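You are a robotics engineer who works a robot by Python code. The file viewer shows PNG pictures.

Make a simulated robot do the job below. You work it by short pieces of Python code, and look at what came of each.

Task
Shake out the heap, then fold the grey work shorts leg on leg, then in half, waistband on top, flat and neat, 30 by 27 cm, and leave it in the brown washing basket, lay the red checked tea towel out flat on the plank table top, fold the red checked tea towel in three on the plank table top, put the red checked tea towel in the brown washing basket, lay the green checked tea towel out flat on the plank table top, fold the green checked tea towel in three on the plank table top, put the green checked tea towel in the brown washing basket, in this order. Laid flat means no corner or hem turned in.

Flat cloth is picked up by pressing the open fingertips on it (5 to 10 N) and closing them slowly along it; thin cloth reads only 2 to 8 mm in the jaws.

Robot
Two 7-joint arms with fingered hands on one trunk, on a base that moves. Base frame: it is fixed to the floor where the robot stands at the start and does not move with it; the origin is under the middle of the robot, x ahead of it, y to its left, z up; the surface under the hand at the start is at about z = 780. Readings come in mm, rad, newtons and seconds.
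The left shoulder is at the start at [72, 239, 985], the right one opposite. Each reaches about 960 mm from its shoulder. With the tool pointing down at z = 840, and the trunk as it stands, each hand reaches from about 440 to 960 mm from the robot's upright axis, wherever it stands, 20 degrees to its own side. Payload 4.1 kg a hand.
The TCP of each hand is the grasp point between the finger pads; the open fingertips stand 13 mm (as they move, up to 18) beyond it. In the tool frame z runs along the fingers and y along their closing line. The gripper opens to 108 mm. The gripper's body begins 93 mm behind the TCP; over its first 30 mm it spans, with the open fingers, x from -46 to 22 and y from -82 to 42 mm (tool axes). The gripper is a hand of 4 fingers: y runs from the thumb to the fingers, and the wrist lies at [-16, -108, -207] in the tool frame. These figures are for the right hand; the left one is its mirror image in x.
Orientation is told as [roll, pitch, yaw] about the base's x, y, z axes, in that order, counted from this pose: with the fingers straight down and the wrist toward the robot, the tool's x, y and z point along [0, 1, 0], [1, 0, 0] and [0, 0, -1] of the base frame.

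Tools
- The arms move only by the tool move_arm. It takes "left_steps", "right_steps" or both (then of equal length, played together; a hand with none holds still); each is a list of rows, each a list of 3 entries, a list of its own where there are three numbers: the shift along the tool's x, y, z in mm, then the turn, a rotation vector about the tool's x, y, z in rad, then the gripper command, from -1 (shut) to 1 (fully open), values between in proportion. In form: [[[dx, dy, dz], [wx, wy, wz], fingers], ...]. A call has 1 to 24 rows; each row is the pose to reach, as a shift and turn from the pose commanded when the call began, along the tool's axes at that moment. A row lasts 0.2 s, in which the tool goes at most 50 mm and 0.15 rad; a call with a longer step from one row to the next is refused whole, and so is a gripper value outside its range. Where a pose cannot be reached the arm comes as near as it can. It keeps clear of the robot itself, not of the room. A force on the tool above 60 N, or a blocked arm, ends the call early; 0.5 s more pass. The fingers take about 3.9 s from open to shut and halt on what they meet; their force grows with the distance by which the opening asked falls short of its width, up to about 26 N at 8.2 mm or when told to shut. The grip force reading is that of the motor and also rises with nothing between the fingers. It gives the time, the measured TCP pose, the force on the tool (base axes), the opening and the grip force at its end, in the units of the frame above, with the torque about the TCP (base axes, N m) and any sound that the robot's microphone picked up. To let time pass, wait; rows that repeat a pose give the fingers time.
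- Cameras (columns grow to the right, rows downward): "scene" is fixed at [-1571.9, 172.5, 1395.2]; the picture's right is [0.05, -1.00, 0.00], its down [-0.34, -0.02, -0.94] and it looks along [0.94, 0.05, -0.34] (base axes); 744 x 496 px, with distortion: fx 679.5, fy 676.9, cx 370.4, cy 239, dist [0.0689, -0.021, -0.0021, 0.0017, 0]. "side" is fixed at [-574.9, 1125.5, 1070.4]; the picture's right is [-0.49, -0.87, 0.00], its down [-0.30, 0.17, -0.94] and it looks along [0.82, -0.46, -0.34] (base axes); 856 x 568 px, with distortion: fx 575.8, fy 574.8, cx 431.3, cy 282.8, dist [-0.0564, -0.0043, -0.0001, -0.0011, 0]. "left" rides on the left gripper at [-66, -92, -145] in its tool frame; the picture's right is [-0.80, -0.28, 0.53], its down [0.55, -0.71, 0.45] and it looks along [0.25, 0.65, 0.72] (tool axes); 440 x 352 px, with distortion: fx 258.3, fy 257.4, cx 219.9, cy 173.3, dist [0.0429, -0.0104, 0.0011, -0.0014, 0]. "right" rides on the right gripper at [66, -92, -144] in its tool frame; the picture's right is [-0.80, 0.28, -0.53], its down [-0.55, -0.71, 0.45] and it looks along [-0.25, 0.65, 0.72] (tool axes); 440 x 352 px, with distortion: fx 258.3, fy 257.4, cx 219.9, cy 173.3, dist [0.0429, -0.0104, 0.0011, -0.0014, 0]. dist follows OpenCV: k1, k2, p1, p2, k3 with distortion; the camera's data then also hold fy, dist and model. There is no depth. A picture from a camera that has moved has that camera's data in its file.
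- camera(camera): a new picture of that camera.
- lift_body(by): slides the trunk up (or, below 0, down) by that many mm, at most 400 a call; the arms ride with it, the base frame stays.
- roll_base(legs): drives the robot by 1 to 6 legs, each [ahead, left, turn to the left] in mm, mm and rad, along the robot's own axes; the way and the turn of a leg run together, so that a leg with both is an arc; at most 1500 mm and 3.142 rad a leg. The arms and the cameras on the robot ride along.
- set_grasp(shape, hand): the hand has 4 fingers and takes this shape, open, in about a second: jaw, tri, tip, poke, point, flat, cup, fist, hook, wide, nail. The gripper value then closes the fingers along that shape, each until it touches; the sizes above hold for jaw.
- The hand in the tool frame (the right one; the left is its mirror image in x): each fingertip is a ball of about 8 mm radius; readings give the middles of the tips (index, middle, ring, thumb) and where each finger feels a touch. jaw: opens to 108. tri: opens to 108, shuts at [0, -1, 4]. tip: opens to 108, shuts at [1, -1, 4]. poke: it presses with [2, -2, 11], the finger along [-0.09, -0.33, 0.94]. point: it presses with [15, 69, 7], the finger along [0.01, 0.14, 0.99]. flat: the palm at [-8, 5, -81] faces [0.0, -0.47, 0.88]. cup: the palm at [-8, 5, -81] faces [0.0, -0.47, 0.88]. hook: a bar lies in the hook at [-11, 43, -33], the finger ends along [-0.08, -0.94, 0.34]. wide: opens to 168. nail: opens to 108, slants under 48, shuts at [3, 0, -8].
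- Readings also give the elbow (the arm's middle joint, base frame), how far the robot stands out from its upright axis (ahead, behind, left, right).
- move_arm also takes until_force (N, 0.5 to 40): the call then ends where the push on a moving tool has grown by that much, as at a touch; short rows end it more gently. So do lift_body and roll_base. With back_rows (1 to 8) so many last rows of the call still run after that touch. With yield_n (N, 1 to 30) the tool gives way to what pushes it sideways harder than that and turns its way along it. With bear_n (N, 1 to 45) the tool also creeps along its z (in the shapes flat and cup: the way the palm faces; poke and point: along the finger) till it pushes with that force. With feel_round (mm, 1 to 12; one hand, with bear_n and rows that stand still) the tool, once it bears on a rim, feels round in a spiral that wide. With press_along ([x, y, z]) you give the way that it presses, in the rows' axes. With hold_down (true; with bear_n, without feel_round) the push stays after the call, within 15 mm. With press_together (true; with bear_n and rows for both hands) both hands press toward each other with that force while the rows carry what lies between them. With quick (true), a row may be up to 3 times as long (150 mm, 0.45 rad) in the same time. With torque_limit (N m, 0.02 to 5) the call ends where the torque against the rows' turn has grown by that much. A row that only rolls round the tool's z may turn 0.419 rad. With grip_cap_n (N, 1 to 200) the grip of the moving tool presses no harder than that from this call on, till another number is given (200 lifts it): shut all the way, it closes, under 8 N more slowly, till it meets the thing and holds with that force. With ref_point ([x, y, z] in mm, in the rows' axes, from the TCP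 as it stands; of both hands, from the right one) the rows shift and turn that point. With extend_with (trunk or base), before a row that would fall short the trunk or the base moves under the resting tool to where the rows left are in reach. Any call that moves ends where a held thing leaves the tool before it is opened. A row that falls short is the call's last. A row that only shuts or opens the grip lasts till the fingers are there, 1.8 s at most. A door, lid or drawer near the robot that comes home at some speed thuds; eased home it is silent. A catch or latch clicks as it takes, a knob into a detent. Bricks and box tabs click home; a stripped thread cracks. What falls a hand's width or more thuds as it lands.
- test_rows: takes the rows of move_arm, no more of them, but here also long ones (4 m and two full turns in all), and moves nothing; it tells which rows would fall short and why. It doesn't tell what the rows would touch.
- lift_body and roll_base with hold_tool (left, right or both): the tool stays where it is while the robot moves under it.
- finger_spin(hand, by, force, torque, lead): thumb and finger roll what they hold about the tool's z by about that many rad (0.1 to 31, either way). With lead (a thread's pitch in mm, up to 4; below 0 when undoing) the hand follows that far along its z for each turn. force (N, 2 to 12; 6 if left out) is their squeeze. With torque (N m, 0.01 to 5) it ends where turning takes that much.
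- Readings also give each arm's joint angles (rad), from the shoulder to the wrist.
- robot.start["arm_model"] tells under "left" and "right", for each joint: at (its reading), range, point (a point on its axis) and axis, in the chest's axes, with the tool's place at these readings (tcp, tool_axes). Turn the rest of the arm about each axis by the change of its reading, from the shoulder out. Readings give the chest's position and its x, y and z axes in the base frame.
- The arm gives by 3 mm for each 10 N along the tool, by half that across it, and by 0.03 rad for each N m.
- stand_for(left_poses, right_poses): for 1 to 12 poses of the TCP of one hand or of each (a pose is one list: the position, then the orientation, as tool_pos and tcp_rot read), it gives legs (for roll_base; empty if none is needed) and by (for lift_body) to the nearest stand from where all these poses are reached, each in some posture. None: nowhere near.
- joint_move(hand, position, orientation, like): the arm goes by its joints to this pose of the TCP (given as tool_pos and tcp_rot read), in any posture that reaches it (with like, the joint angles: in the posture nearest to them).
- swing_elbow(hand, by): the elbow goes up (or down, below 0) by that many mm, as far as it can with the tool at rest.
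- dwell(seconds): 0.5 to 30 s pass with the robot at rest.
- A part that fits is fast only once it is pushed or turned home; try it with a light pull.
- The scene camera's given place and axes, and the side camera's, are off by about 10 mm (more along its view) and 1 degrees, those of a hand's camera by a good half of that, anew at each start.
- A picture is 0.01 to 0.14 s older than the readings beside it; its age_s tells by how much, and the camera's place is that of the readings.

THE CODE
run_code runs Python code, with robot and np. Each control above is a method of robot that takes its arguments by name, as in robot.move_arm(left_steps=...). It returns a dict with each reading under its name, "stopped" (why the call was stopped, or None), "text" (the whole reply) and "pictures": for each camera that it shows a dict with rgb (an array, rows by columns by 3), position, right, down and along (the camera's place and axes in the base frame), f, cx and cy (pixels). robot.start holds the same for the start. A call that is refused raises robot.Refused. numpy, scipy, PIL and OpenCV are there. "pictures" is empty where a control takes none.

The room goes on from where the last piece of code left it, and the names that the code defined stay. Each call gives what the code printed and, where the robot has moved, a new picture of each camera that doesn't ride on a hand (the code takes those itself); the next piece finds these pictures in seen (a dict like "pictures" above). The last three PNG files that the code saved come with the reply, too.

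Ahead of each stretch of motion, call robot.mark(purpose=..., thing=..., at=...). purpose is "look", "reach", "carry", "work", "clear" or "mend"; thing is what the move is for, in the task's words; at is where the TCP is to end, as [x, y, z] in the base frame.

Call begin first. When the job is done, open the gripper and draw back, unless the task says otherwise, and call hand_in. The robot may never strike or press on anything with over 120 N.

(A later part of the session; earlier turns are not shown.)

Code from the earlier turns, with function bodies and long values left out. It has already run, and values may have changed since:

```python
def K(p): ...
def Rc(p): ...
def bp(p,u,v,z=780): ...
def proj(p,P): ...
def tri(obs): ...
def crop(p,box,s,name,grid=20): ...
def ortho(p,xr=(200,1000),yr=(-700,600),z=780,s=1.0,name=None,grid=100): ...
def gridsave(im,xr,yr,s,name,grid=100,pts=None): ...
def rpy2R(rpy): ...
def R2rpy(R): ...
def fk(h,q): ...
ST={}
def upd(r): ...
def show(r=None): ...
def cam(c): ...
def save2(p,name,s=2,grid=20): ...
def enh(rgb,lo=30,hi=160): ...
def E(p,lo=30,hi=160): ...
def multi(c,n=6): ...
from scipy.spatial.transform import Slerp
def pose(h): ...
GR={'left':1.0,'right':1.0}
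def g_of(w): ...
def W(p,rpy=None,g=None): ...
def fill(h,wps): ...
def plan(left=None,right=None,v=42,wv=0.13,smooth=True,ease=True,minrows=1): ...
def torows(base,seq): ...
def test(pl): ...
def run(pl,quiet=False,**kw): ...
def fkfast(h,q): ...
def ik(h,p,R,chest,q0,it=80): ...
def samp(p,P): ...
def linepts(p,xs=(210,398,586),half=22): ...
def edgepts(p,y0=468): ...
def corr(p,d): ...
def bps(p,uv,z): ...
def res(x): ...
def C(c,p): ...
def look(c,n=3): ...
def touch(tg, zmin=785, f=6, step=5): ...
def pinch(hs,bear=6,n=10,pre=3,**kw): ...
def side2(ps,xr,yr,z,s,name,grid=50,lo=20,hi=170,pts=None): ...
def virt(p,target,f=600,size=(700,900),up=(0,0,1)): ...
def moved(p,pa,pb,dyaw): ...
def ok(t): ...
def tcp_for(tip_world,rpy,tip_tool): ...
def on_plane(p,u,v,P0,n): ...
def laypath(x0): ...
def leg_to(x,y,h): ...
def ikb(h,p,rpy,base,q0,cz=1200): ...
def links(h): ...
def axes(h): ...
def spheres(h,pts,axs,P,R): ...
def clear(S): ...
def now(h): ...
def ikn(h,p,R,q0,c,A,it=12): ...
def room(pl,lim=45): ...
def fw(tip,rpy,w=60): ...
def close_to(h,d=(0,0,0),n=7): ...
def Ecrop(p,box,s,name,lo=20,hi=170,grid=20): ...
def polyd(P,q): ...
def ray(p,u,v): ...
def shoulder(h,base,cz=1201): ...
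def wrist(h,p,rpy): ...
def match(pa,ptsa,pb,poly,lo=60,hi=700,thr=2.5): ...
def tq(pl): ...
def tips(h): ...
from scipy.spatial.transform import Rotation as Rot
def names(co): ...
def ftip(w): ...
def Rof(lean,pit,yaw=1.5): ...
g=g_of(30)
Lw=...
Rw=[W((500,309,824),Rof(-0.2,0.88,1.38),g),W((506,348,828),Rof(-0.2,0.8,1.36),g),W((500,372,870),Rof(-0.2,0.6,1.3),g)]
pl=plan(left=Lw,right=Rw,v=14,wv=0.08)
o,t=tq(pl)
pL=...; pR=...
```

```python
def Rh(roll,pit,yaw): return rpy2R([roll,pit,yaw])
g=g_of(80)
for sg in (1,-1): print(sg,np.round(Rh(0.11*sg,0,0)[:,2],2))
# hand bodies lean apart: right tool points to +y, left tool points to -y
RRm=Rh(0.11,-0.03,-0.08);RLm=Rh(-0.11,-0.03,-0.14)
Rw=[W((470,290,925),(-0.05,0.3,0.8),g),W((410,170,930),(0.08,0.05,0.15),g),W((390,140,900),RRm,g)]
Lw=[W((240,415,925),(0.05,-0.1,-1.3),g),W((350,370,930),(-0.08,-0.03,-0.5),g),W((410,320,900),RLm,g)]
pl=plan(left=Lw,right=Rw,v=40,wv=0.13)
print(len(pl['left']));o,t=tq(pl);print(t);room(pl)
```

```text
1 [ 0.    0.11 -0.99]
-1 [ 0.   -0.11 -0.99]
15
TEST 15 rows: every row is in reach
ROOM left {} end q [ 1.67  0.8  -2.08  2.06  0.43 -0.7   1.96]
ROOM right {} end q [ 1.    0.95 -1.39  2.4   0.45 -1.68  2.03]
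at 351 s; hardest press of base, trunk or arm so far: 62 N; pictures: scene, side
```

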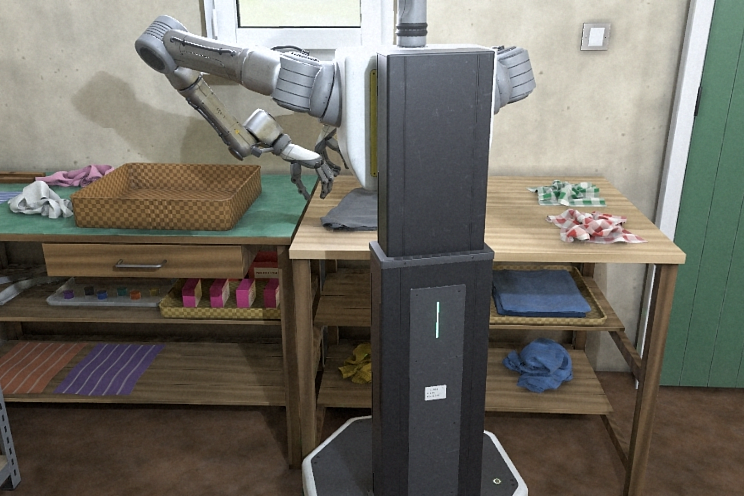

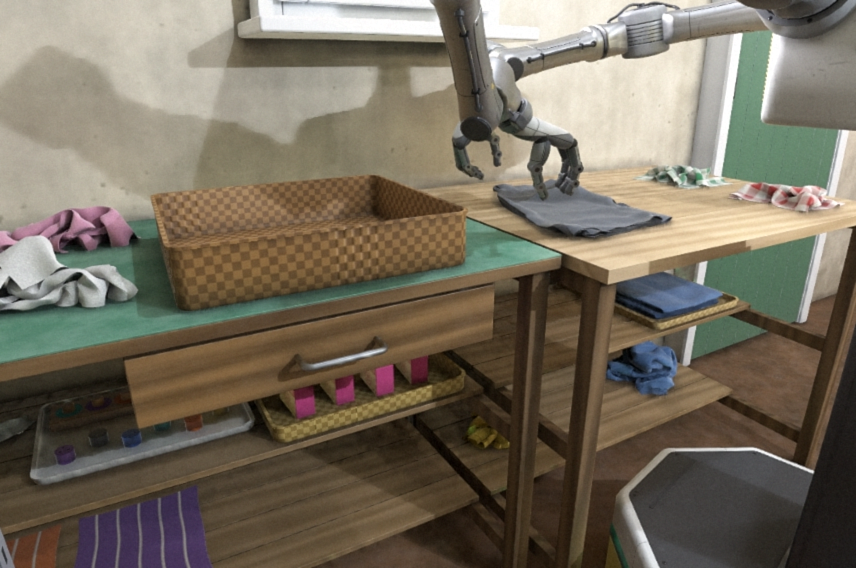

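```python
print({k:v for k,v in ST.items() if 'trunk' in k});print([j['range'] for j in robot.start['arm_model']['right']['joints']] if 'joints' in robot.start['arm_model']['right'] else robot.start['arm_model']['right'].keys())
Rw=[W((465,290,930),(-0.05,0.3,0.8),g),W((405,170,965),(0.08,0.05,0.15),g),W((385,140,960),RRm,g)]
Lw=[W((240,415,930),(0.05,-0.1,-1.3),g),W((345,370,965),(-0.08,-0.03,-0.5),g),W((400,325,960),RLm,g)]
pl=plan(left=Lw,right=Rw,v=40,wv=0.13)
o,t=tq(pl);print(t)
if o and room(pl)>20:
    robot.mark(purpose='reach',thing='grey work shorts',at=[385,140,960])
    run(pl)
    ps=look('side');pL=look('left');pR=look('right')
    side2([pL,pR],(140,680),(20,450),797,1.5,'/tmp/a.png',lo=10,hi=190)
    Ecrop(ps,(485,150,685,245),6,'/tmp/c.png',lo=0,hi=170)
```

```text
{'trunk travel left (down, up)': [-704.0, 236.0], 'hardest press of base, trunk or arm so far': '62 N'}
dict_keys(['at', 'range', 'point', 'axis', 'slides', 'tcp', 'tool_axes'])
TEST 15 rows: every row is in reach
ROOM left {} end q [ 1.87  0.85 -2.16  2.15  0.51 -0.64  2.  ]
ROOM right {} end q [ 1.12  0.99 -1.33  2.49  0.62 -1.74  2.05]
t 355.2 stopped None base [-167.3, 140.8, 0.257] chest [-161.5, 147.5, 1196.8]
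  left [400.2, 325.3, 961.0] [-0.11, -0.037, -0.136] F [1.0, -1.2, 1.7] w 80.3 gf 0.1 elb [143.0, 619.0, 1358.0] q [1.87, 0.86, -2.16, 2.16, 0.5, -0.65, 2.0]
  right [384.8, 138.4, 959.4] [0.119, -0.03, -0.084] F [0.5, 0.0, -1.0] w 80.7 gf 0.2 elb [318.0, -230.0, 1147.0] q [1.11, 1.0, -1.31, 2.5, 0.62, -1.75, 2.05]
NOTE ["left joints allow a turn about the tool's z of: [6.283, -2.618]", "right joints allow a turn about the tool's z of: [0.873, -1.571]", 'hardest press of base, trunk or arm so far: 62 N', 'stops so far: 2']
at 355 s; hardest press of base, trunk or arm so far: 62 N; pictures: scene, side, t.png, a.png, c.png
```

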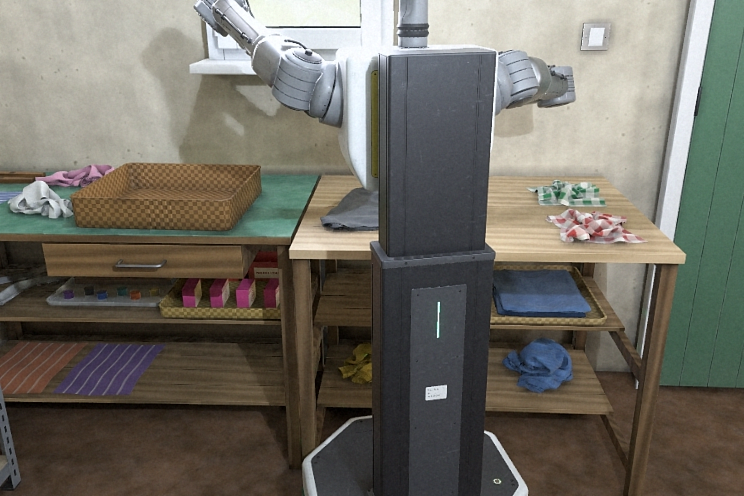

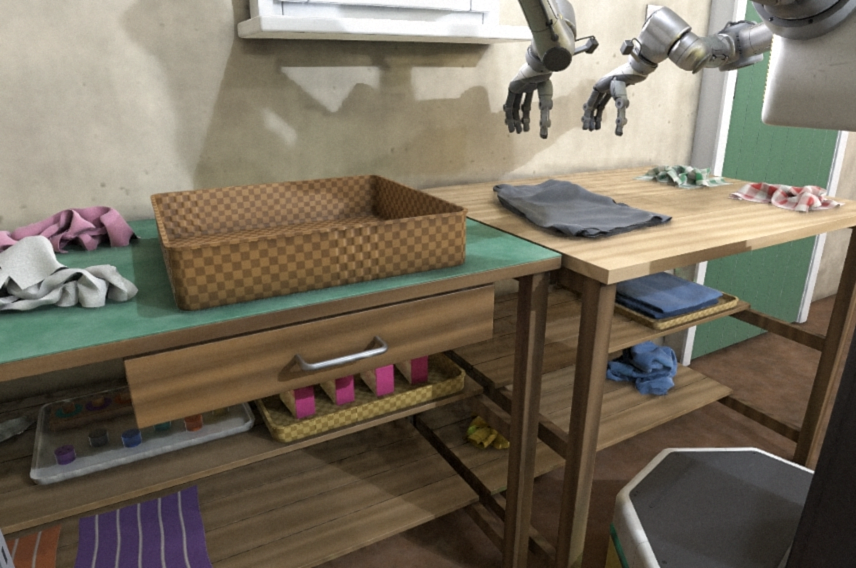

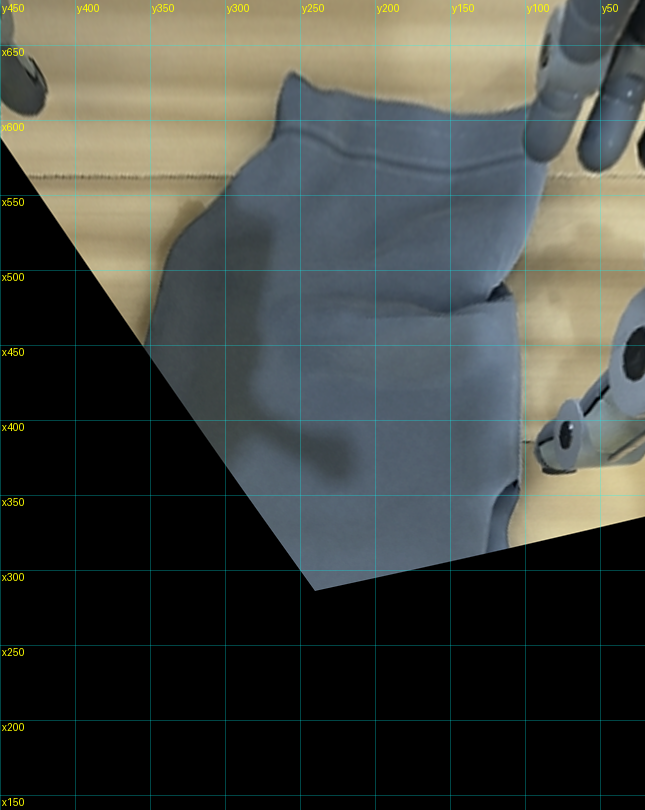

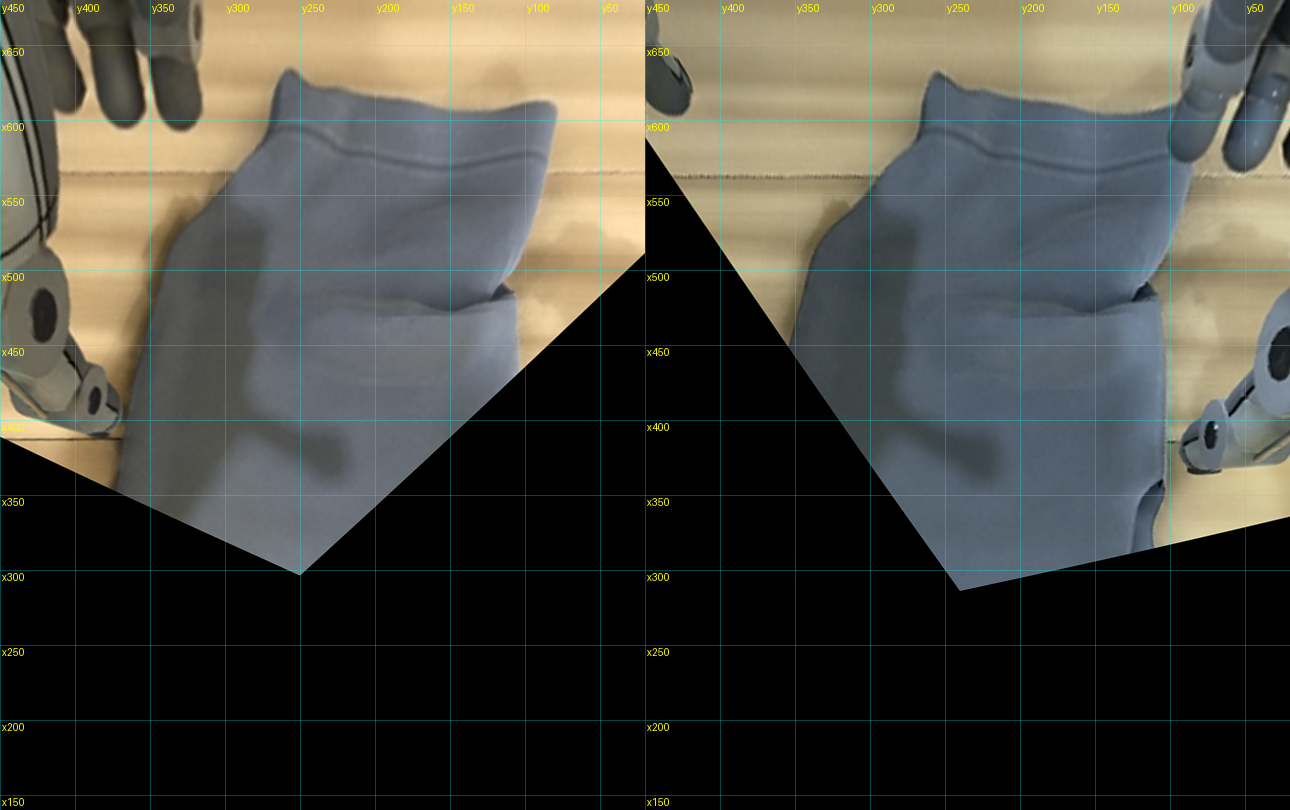

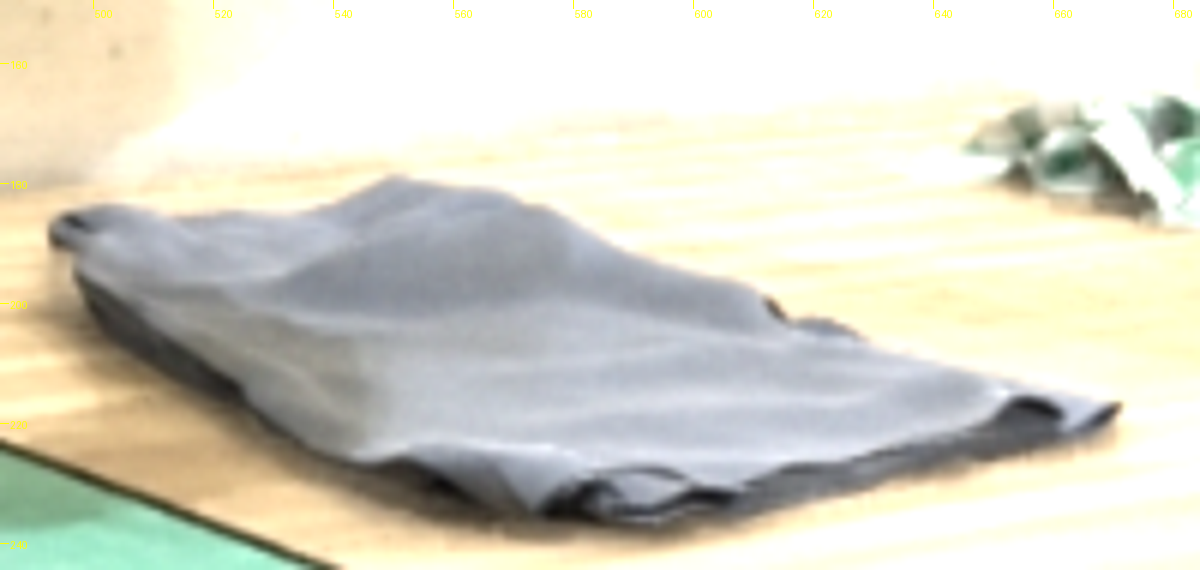

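```python
pl=plan(right=[W((500,128,900),RRm,g),W((548,124,835),RRm,g)],v=40)
o,t=tq(pl);print(t)
if o and room(pl)>20:
    robot.mark(purpose='reach',thing='grey work shorts',at=[548,124,805])
    run(pl,quiet=True)
    touch({'right':None},zmin=795,f=6)
    print(tips('right'))
    ps=look('side');pL=look('left');pR=look('right')
    Ecrop(ps,(485,150,685,245),6,'/tmp/c.png',lo=0,hi=170);save2(E(pR,10,190),'/tmp/a.png',2)
```

```text
TEST 7 rows: every row is in reach
ROOM right {} end q [ 1.    0.91 -1.38  1.87  0.48 -1.24  1.79]
NOTE ["right joints allow a turn about the tool's z of: [1.571, -1.222]", 'hardest press of base, trunk or arm so far: 62 N', 'stops so far: 2']
t 360.2 stopped stopped in row 8 (right hand): the force on the tool changed by as much as was asked; the commanded pose now lies on the row's line, as far along as the tool got base [-167.3, 140.8, 0.257] chest [-161.6, 147.4, 1196.7]
  left [399.9, 325.2, 961.3] [-0.108, -0.037, -0.138] F [1.2, -2.1, 1.6] w 80.3 gf 0.0 elb [143.0, 619.0, 1358.0] q [1.87, 0.86, -2.16, 2.16, 0.5, -0.65, 2.0]
  right [547.6, 125.0, 800.7] [0.105, -0.024, -0.082] F [3.2, -0.4, 3.2] w 79.2 gf 0.0 elb [307.0, -213.0, 1080.0] q [0.96, 0.88, -1.39, 1.82, 0.43, -1.21, 1.81]
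NOTE ["right joints allow a turn about the tool's z of: [1.745, -6.283]", 'hardest press of base, trunk or arm so far: 62 N', 'stops so far: 2', "stopped in row 8 (right hand): the force on the tool changed by as much as was asked; the commanded pose now lies on the row's line, as far along as the tool got"]
[[595.7653728  130.36406187 798.59673985]
 [595.16527066 111.46483354 796.52815443]
 [592.08636446  93.15209828 799.36788403]
 [499.42839233 124.89442681 796.00265298]]
at 360 s; hardest press of base, trunk or arm so far: 62 N; pictures: scene, side, c.png, a.png
```

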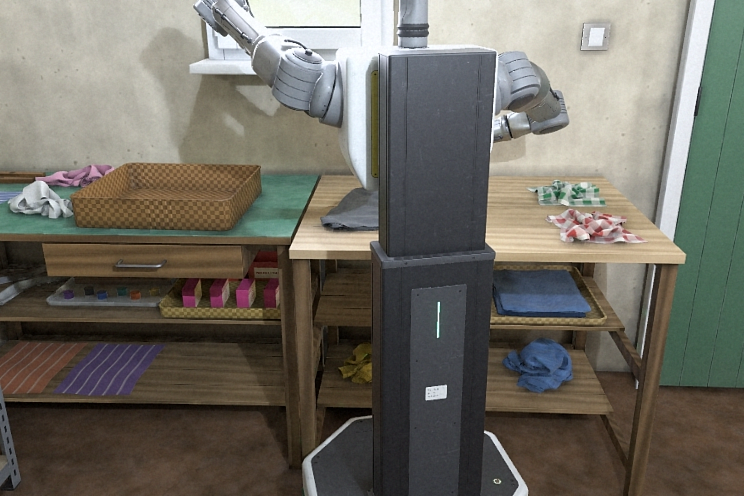

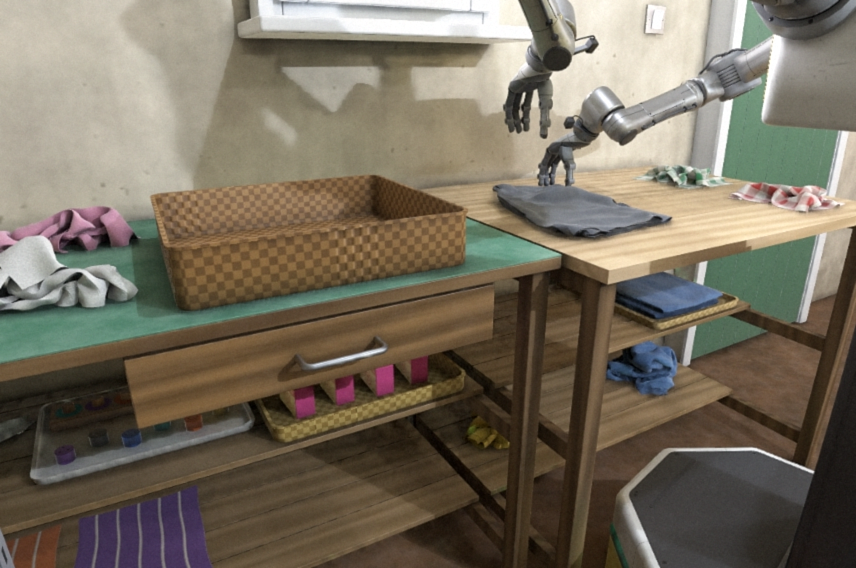

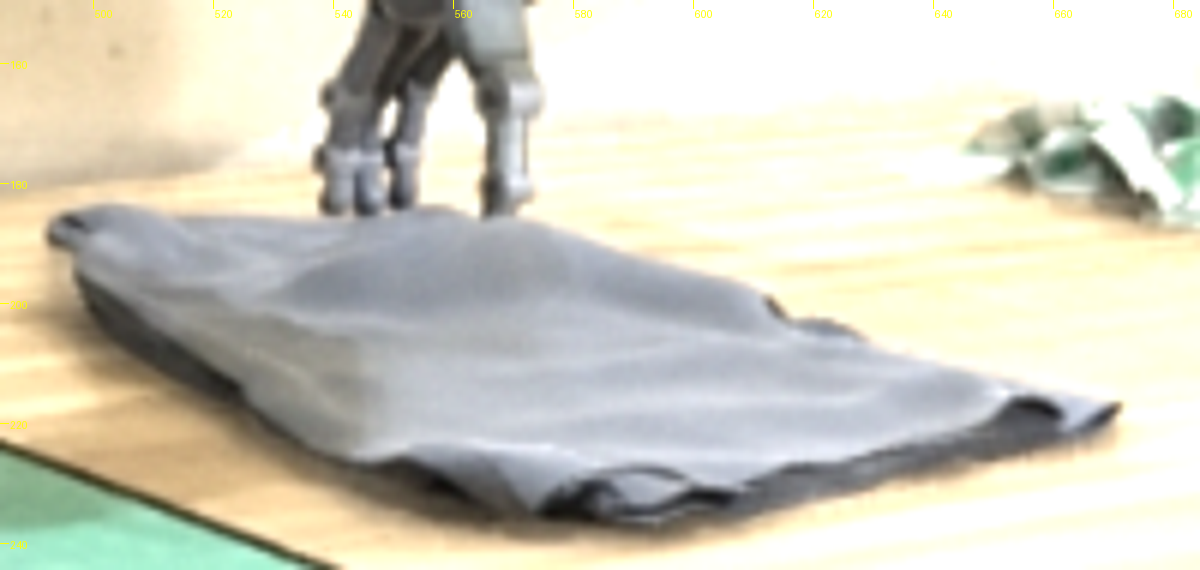

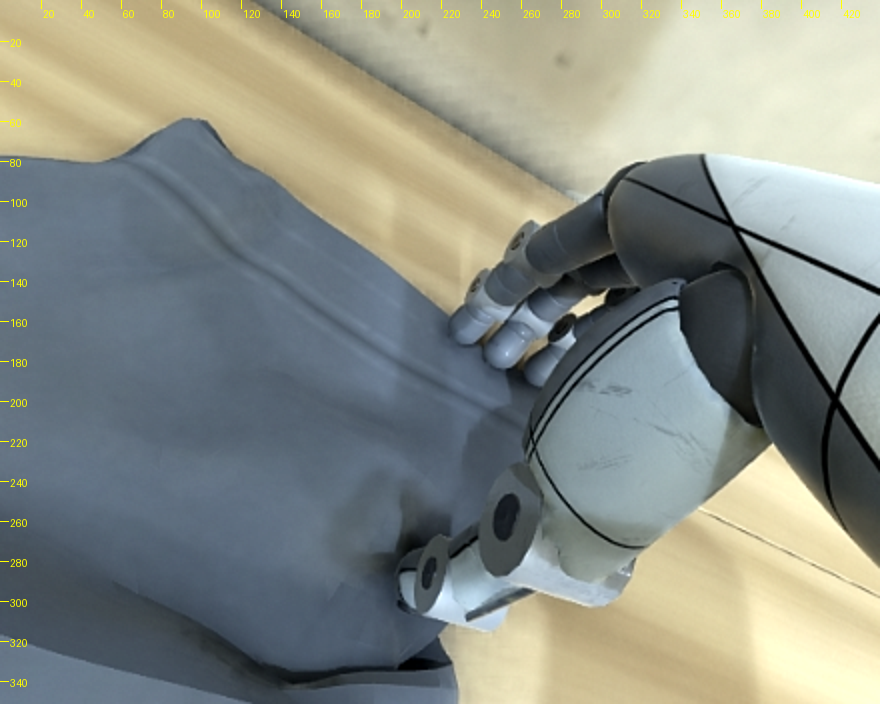

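```python
p,R=pose('right')
seq=[(p+np.array([35,9,0])*k/7,Rot.from_euler('z',0.12*k/7).as_matrix()@R,GR['right']) for k in range(1,8)]
robot.mark(purpose='work',thing='grey work shorts',at=[583,134,801])
run({'right':seq},bear_n=5)
ps=look('side');pL=look('left');pR=look('right')
Ecrop(ps,(485,150,685,245),6,'/tmp/c.png',lo=0,hi=170);save2(E(pR,10,190),'/tmp/b.png',2)
side2([pL,pR],(280,700),(20,450),800,1.5,'/tmp/a.png',lo=10,hi=190)
```

```text
t 362.1 stopped None base [-167.3, 140.8, 0.257] chest [-161.4, 147.5, 1196.7]
  left [400.1, 325.4, 961.3] [-0.108, -0.037, -0.138] F [1.2, -2.1, 1.6] w 80.3 gf 0.1 elb [143.0, 619.0, 1358.0] q [1.87, 0.86, -2.16, 2.16, 0.5, -0.65, 2.0]
  right [582.4, 134.1, 797.9] [0.101, -0.024, 0.04] F [-2.7, -1.0, 2.2] w 78.0 gf 0.2 elb [314.0, -202.0, 1086.0] q [1.0, 0.86, -1.4, 1.69, 0.48, -1.04, 1.65]
NOTE ["right joints allow a turn about the tool's z of: [2.269, -2.269]", 'hardest press of base, trunk or arm so far: 62 N', 'stops so far: 2']
at 362 s; hardest press of base, trunk or arm so far: 62 N; pictures: scene, side, b.png, t.png, a.png
```

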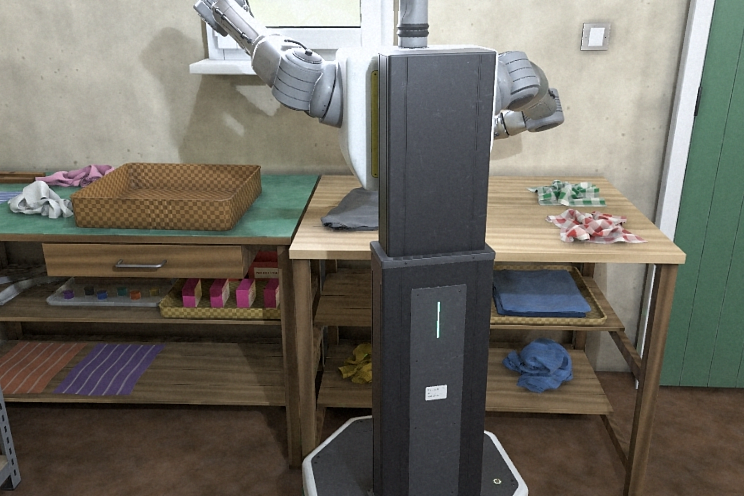

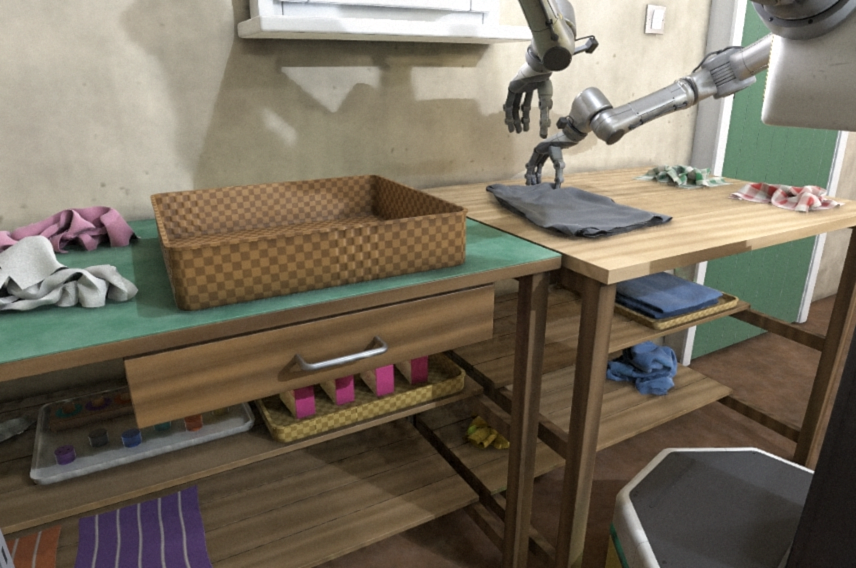

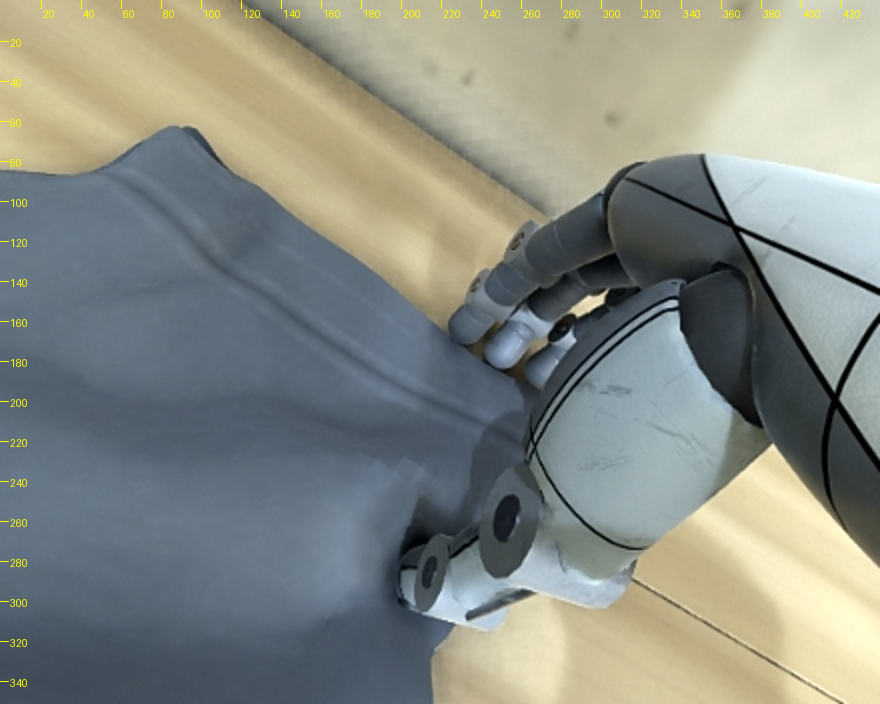

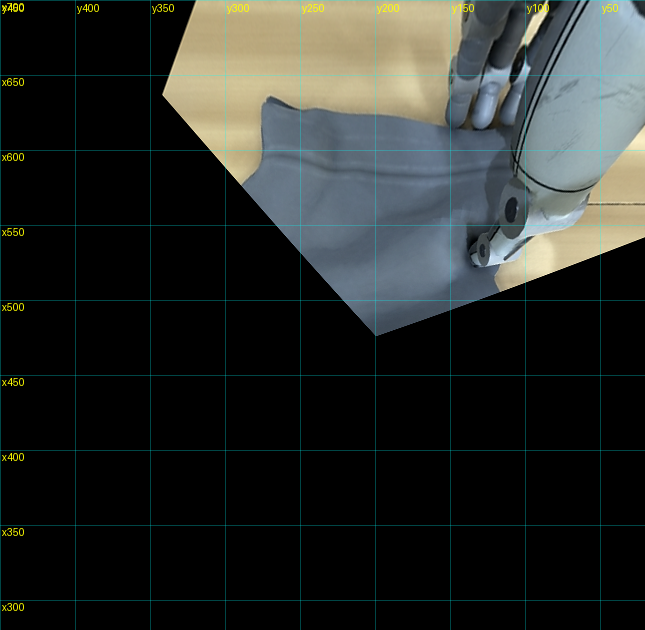

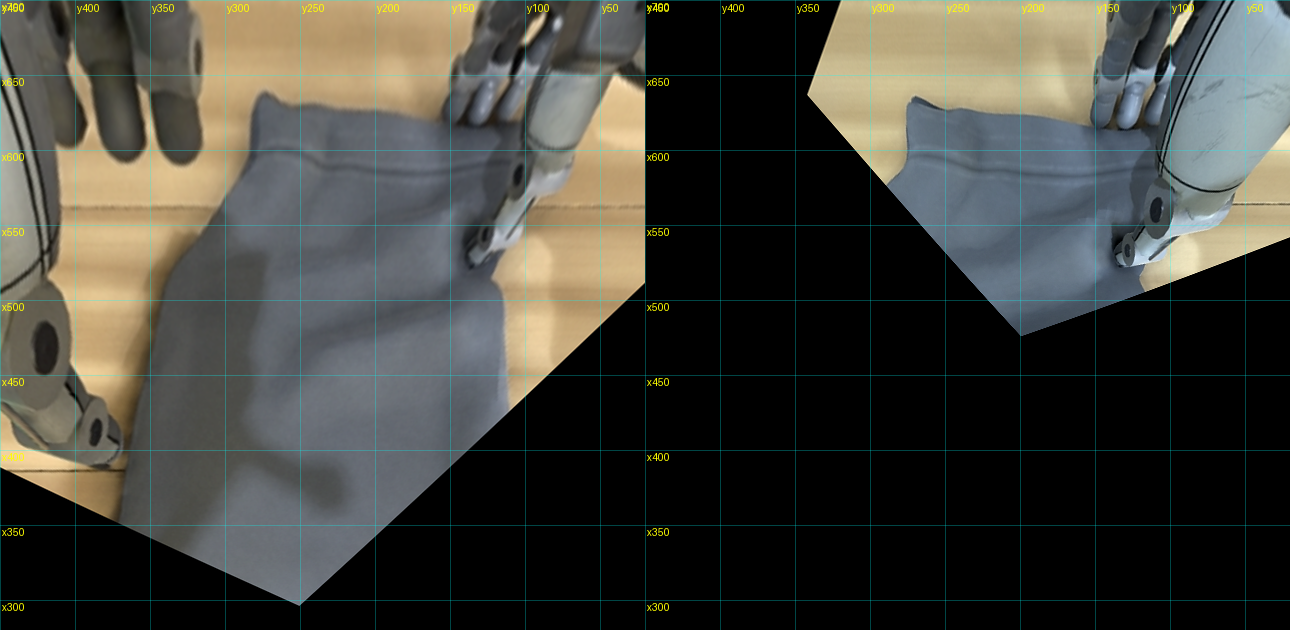

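```python
RRm=Rh(0.11,-0.02,-0.03);RLm=Rh(-0.11,-0.02,-0.08)
Rw=[W((578,134,835),None,g),W((500,142,860),RRm,g),W((418,150,845),RRm,g)]
Lw=[W((405,324,935),None,g),W((415,323,890),RLm,g),W((422,322,845),RLm,g)]
pl=plan(left=Lw,right=Rw,v=36)
o,t=tq(pl);print(t)
if o and room(pl)>20:
    robot.mark(purpose='reach',thing='grey work shorts',at=[418,150,800])
    run(pl)
    ps=look('side');pL=look('left');pR=look('right')
    side2([pL,pR],(280,700),(20,450),800,1.5,'/tmp/a.png',lo=10,hi=190)
    Ecrop(ps,(475,150,685,245),6,'/tmp/c.png',lo=0,hi=170)
    print(tips('left').round(),tips('right').round())
```

```text
TEST 7 rows: every row is in reach
ROOM left {} end q [ 1.6   0.72 -2.13  1.94  0.35 -0.69  2.08]
ROOM right {} end q [ 0.94  0.9  -1.42  2.23  0.37 -1.52  1.95]
t 364.0 stopped None base [-167.3, 140.8, 0.257] chest [-161.4, 147.4, 1196.4]
  left [421.8, 321.7, 845.2] [-0.108, -0.016, -0.08] F [-0.1, -1.7, 3.1] w 80.3 gf 0.0 elb [181.0, 608.0, 1255.0] q [1.61, 0.72, -2.13, 1.96, 0.36, -0.7, 2.07]
  right [418.1, 149.1, 843.7] [0.117, -0.03, -0.028] F [1.4, -1.7, 0.2] w 80.2 gf 0.0 elb [300.0, -227.0, 1077.0] q [0.93, 0.91, -1.42, 2.24, 0.34, -1.51, 1.95]
NOTE ["left joints allow a turn about the tool's z of: [6.283, -1.745]", "right joints allow a turn about the tool's z of: [1.047, -6.283]", 'hardest press of base, trunk or arm so far: 62 N', 'stops so far: 2']
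[[469. 309. 843.]
 [470. 326. 841.]
 [472. 345. 843.]
 [374. 330. 841.]] [[466. 157. 842.]
 [466. 138. 840.]
 [464. 120. 842.]
 [370. 146. 839.]]
at 364 s; hardest press of base, trunk or arm so far: 62 N; pictures: scene, side, t.png, a.png, c.png
```

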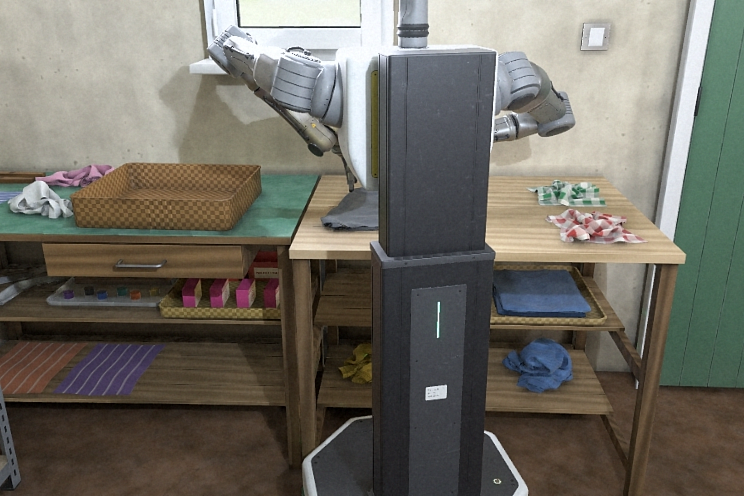

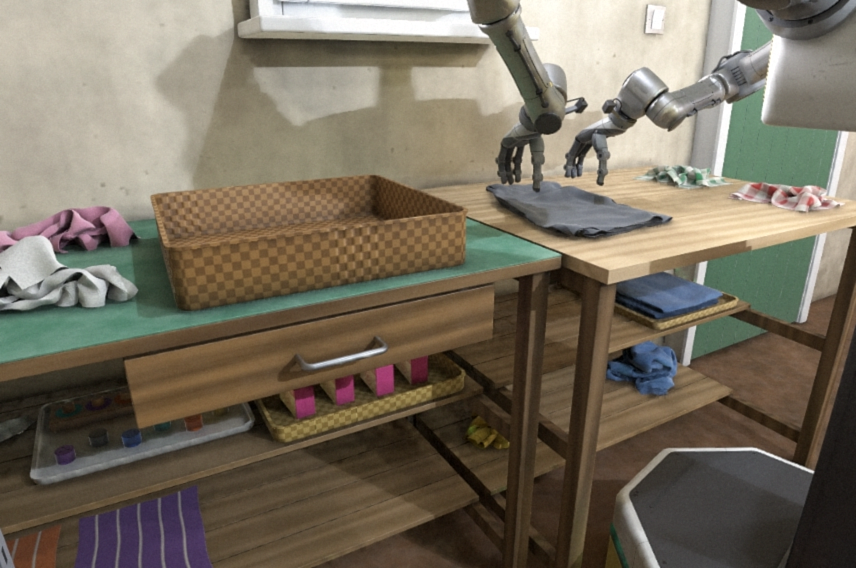

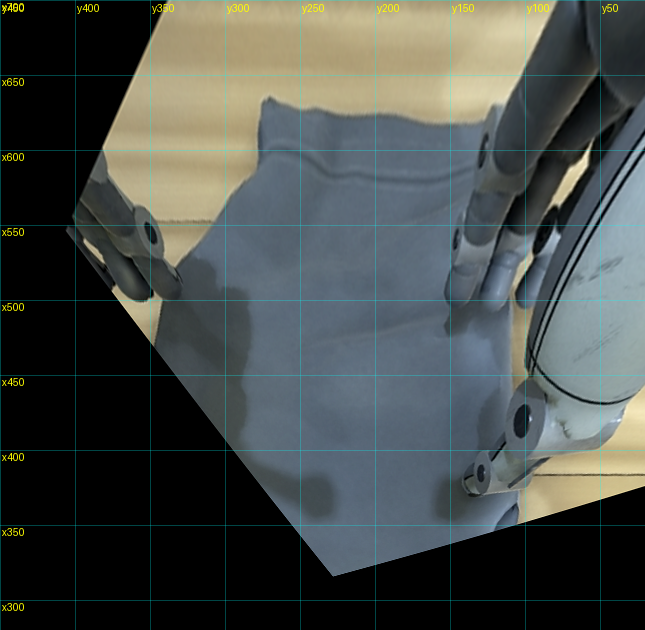

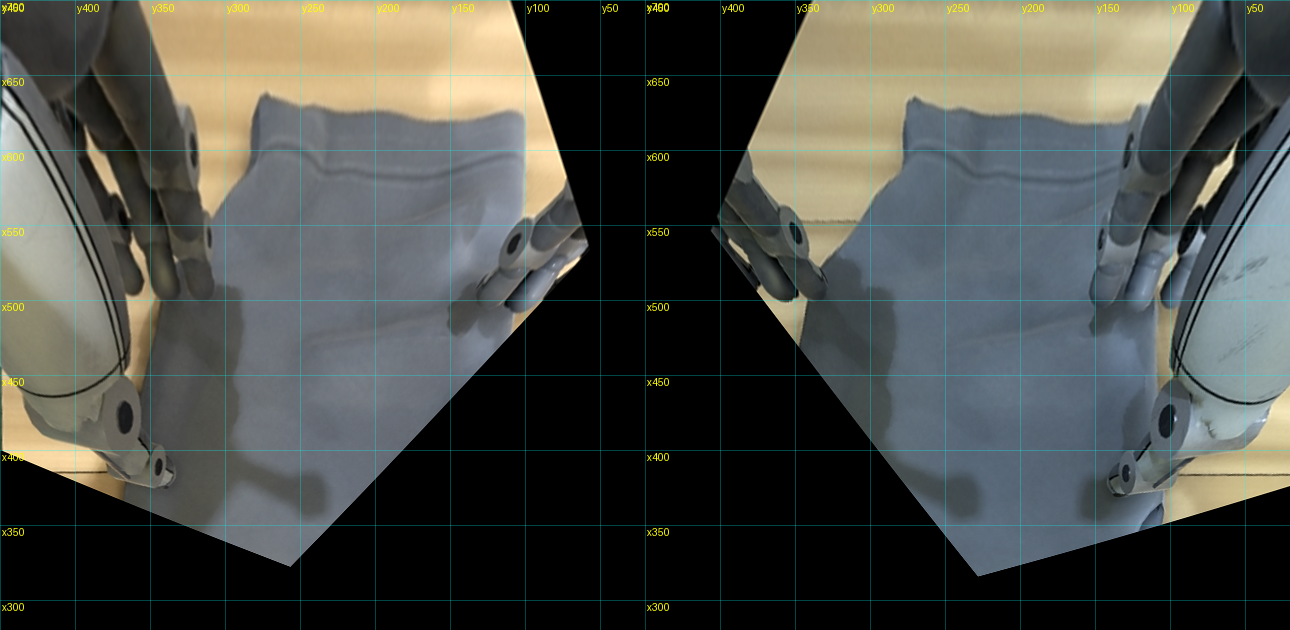

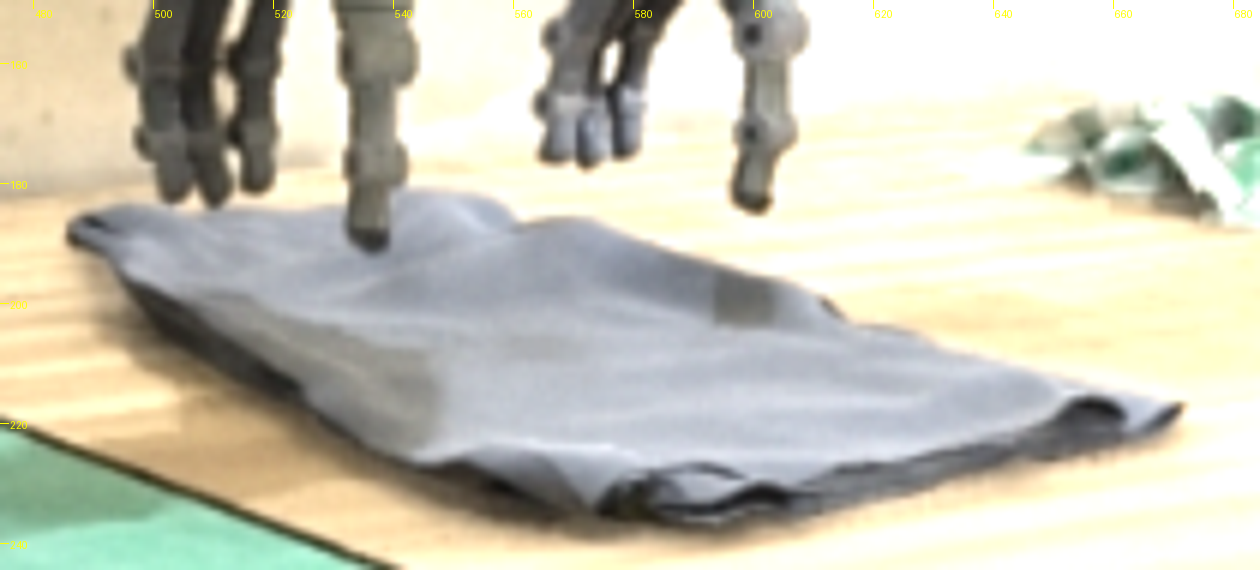

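```python
robot.mark(purpose='reach',thing='grey work shorts',at=[418,150,799])
touch({'left':(421,317),'right':(417,151)},zmin=794,f=6)
robot.mark(purpose='work',thing='grey work shorts',at=[418,150,799])
pinch(['left','right'],bear=8,n=15,pre=3)
ps=look('side');pL=look('left');pR=look('right')
Ecrop(ps,(475,150,685,245),6,'/tmp/c.png',lo=0,hi=170);save2(E(pL,10,190),'/tmp/a.png',2);save2(E(pR,10,190),'/tmp/b.png',2)
```

```text
t 367.0 stopped stopped in row 11 (right hand): the force on the tool changed by as much as was asked; the commanded pose now lies on the row's line, as far along as the tool got base [-167.3, 140.8, 0.257] chest [-162.1, 147.3, 1196.8]
  left [421.4, 316.8, 797.6] [-0.108, -0.017, -0.08] F [1.9, -1.3, 4.5] w 80.1 gf 0.2 elb [187.0, 603.0, 1209.0] q [1.5, 0.66, -2.11, 1.87, 0.28, -0.72, 2.09]
  right [416.6, 152.1, 797.7] [0.115, -0.028, -0.026] F [0.4, -0.2, 2.4] w 80.6 gf 0.1 elb [292.0, -221.0, 1052.0] q [0.88, 0.87, -1.47, 2.15, 0.26, -1.45, 1.97]
NOTE ["left joints allow a turn about the tool's z of: [6.283, -1.222]", "right joints allow a turn about the tool's z of: [1.222, -6.283]", 'hardest press of base, trunk or arm so far: 62 N', 'stops so far: 2', "stopped in row 11 (right hand): the force on the tool changed by as much as was asked; the commanded pose now lies on the row's line, as far along as the tool got"]
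t 374.9 stopped None base [-167.3, 140.8, 0.257] chest [-163.0, 146.9, 1197.0]
  left [422.3, 315.9, 796.3] [-0.108, -0.024, -0.082] F [2.0, -2.9, 9.2] w 14.0 gf 26.1 elb [186.0, 603.0, 1205.0] q [1.49, 0.66, -2.1, 1.86, 0.27, -0.72, 2.08]
  right [417.1, 152.0, 796.0] [0.115, -0.037, -0.026] F [3.0, -0.1, 9.5] w 13.1 gf 26.5 elb [291.0, -220.0, 1050.0] q [0.87, 0.86, -1.47, 2.14, 0.24, -1.45, 1.96]
['left_fingertips: [[-7.2, 14.1, 4.2], [9.2, 16.3, 4.1], [26.5, 14.4, 0.8], [-2.3, -3.9, 0.0]]', 'right_fingertips: [[9.4, 12.8, 3.3], [-10.3, 16.5, 5.1], [-28.4, 13.6, 0.7], [2.0, -3.9, 0.2]]', "left joints allow a turn about the tool's z of: [6.283, -1.222]", "right joints allow a turn about the tool's z of: [1.222, -6.283]", 'hardest press of base, trunk or arm so far: 62 N', 'stops so far: 2']
at 375 s; hardest press of base, trunk or arm so far: 62 N; pictures: scene, side, c.png, a.png, b.png
```

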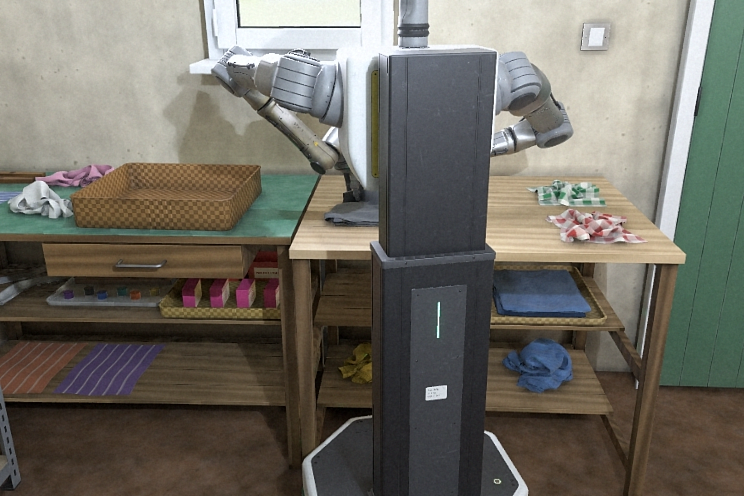

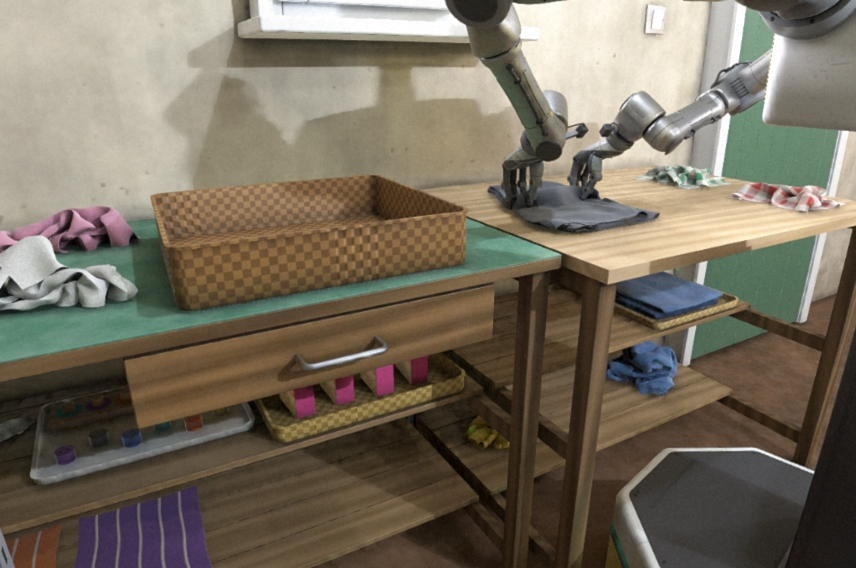

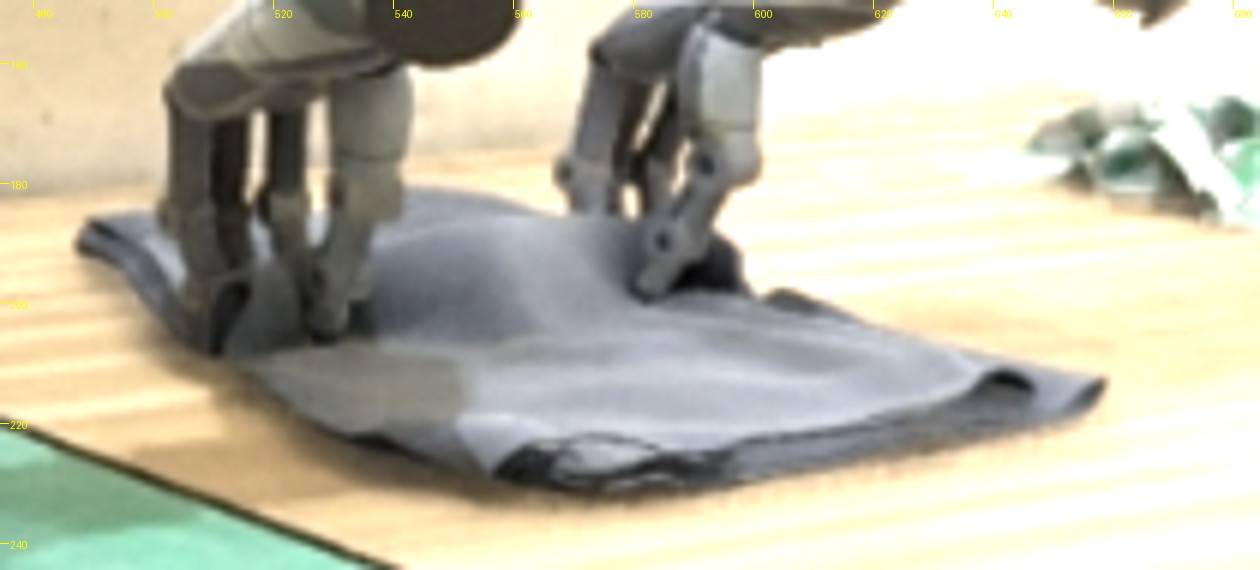

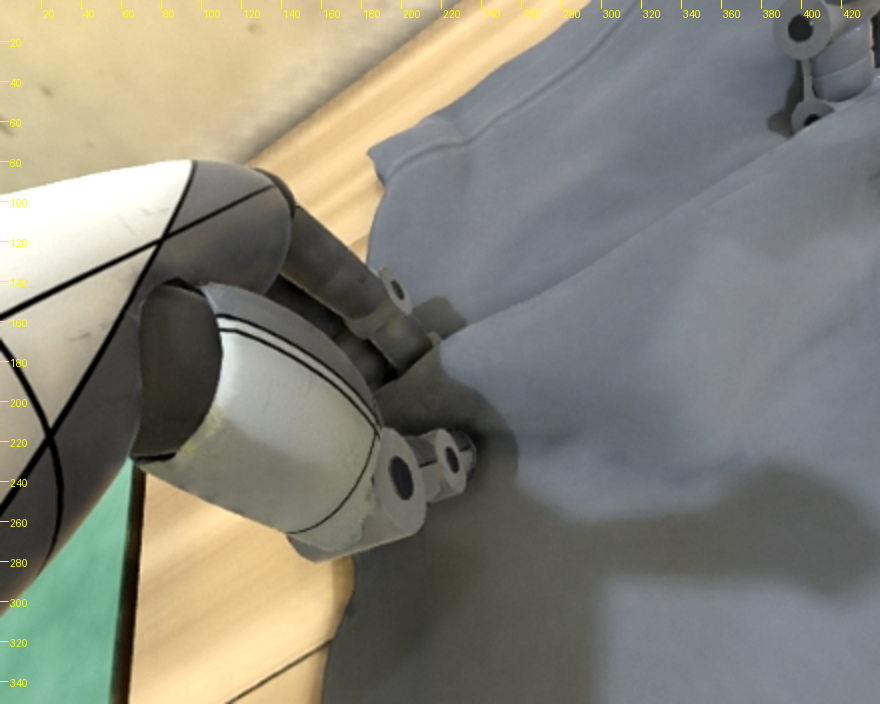

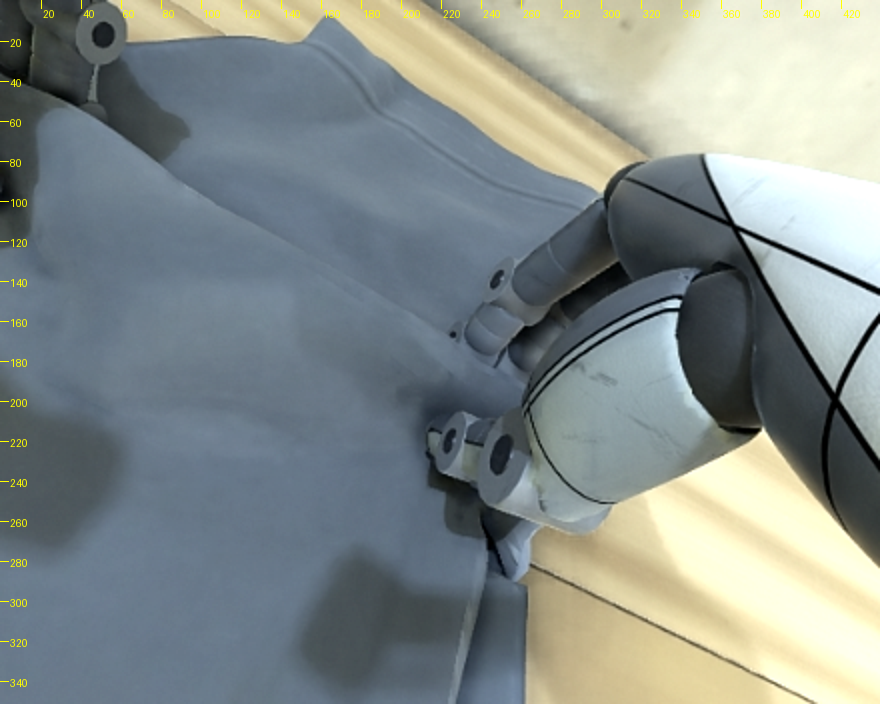

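```python
pl=plan(left=[W((422,317,890))],right=[W((417,151,890))],v=16)
robot.mark(purpose='work',thing='grey work shorts',at=[417,151,890])
run(pl)
ps=look('side');pL=look('left');pR=look('right');pc=look('scene')
Ecrop(ps,(475,120,685,245),6,'/tmp/c.png',lo=0,hi=170);save2(E(pL,10,190),'/tmp/a.png',2);save2(E(pR,10,190),'/tmp/b.png',2)
```

```text
t 377.0 stopped None base [-167.3, 140.8, 0.257] chest [-161.2, 147.3, 1197.0]
  left [421.5, 317.3, 885.2] [-0.11, -0.016, -0.08] F [0.3, -3.4, 0.6] w 10.8 gf 25.9 elb [176.0, 607.0, 1288.0] q [1.69, 0.75, -2.12, 2.02, 0.44, -0.71, 2.04]
  right [417.5, 151.0, 885.7] [0.115, -0.028, -0.028] F [0.3, 0.8, -0.4] w 7.8 gf 25.7 elb [308.0, -227.0, 1101.0] q [0.99, 0.94, -1.37, 2.31, 0.44, -1.57, 1.94]
NOTE ["left joints allow a turn about the tool's z of: [6.283, -1.222]", "right joints allow a turn about the tool's z of: [1.047, -1.745]", 'hardest press of base, trunk or arm so far: 62 N', 'stops so far: 2']
at 377 s; hardest press of base, trunk or arm so far: 62 N; pictures: scene, side, c.png, a.png, b.png
```

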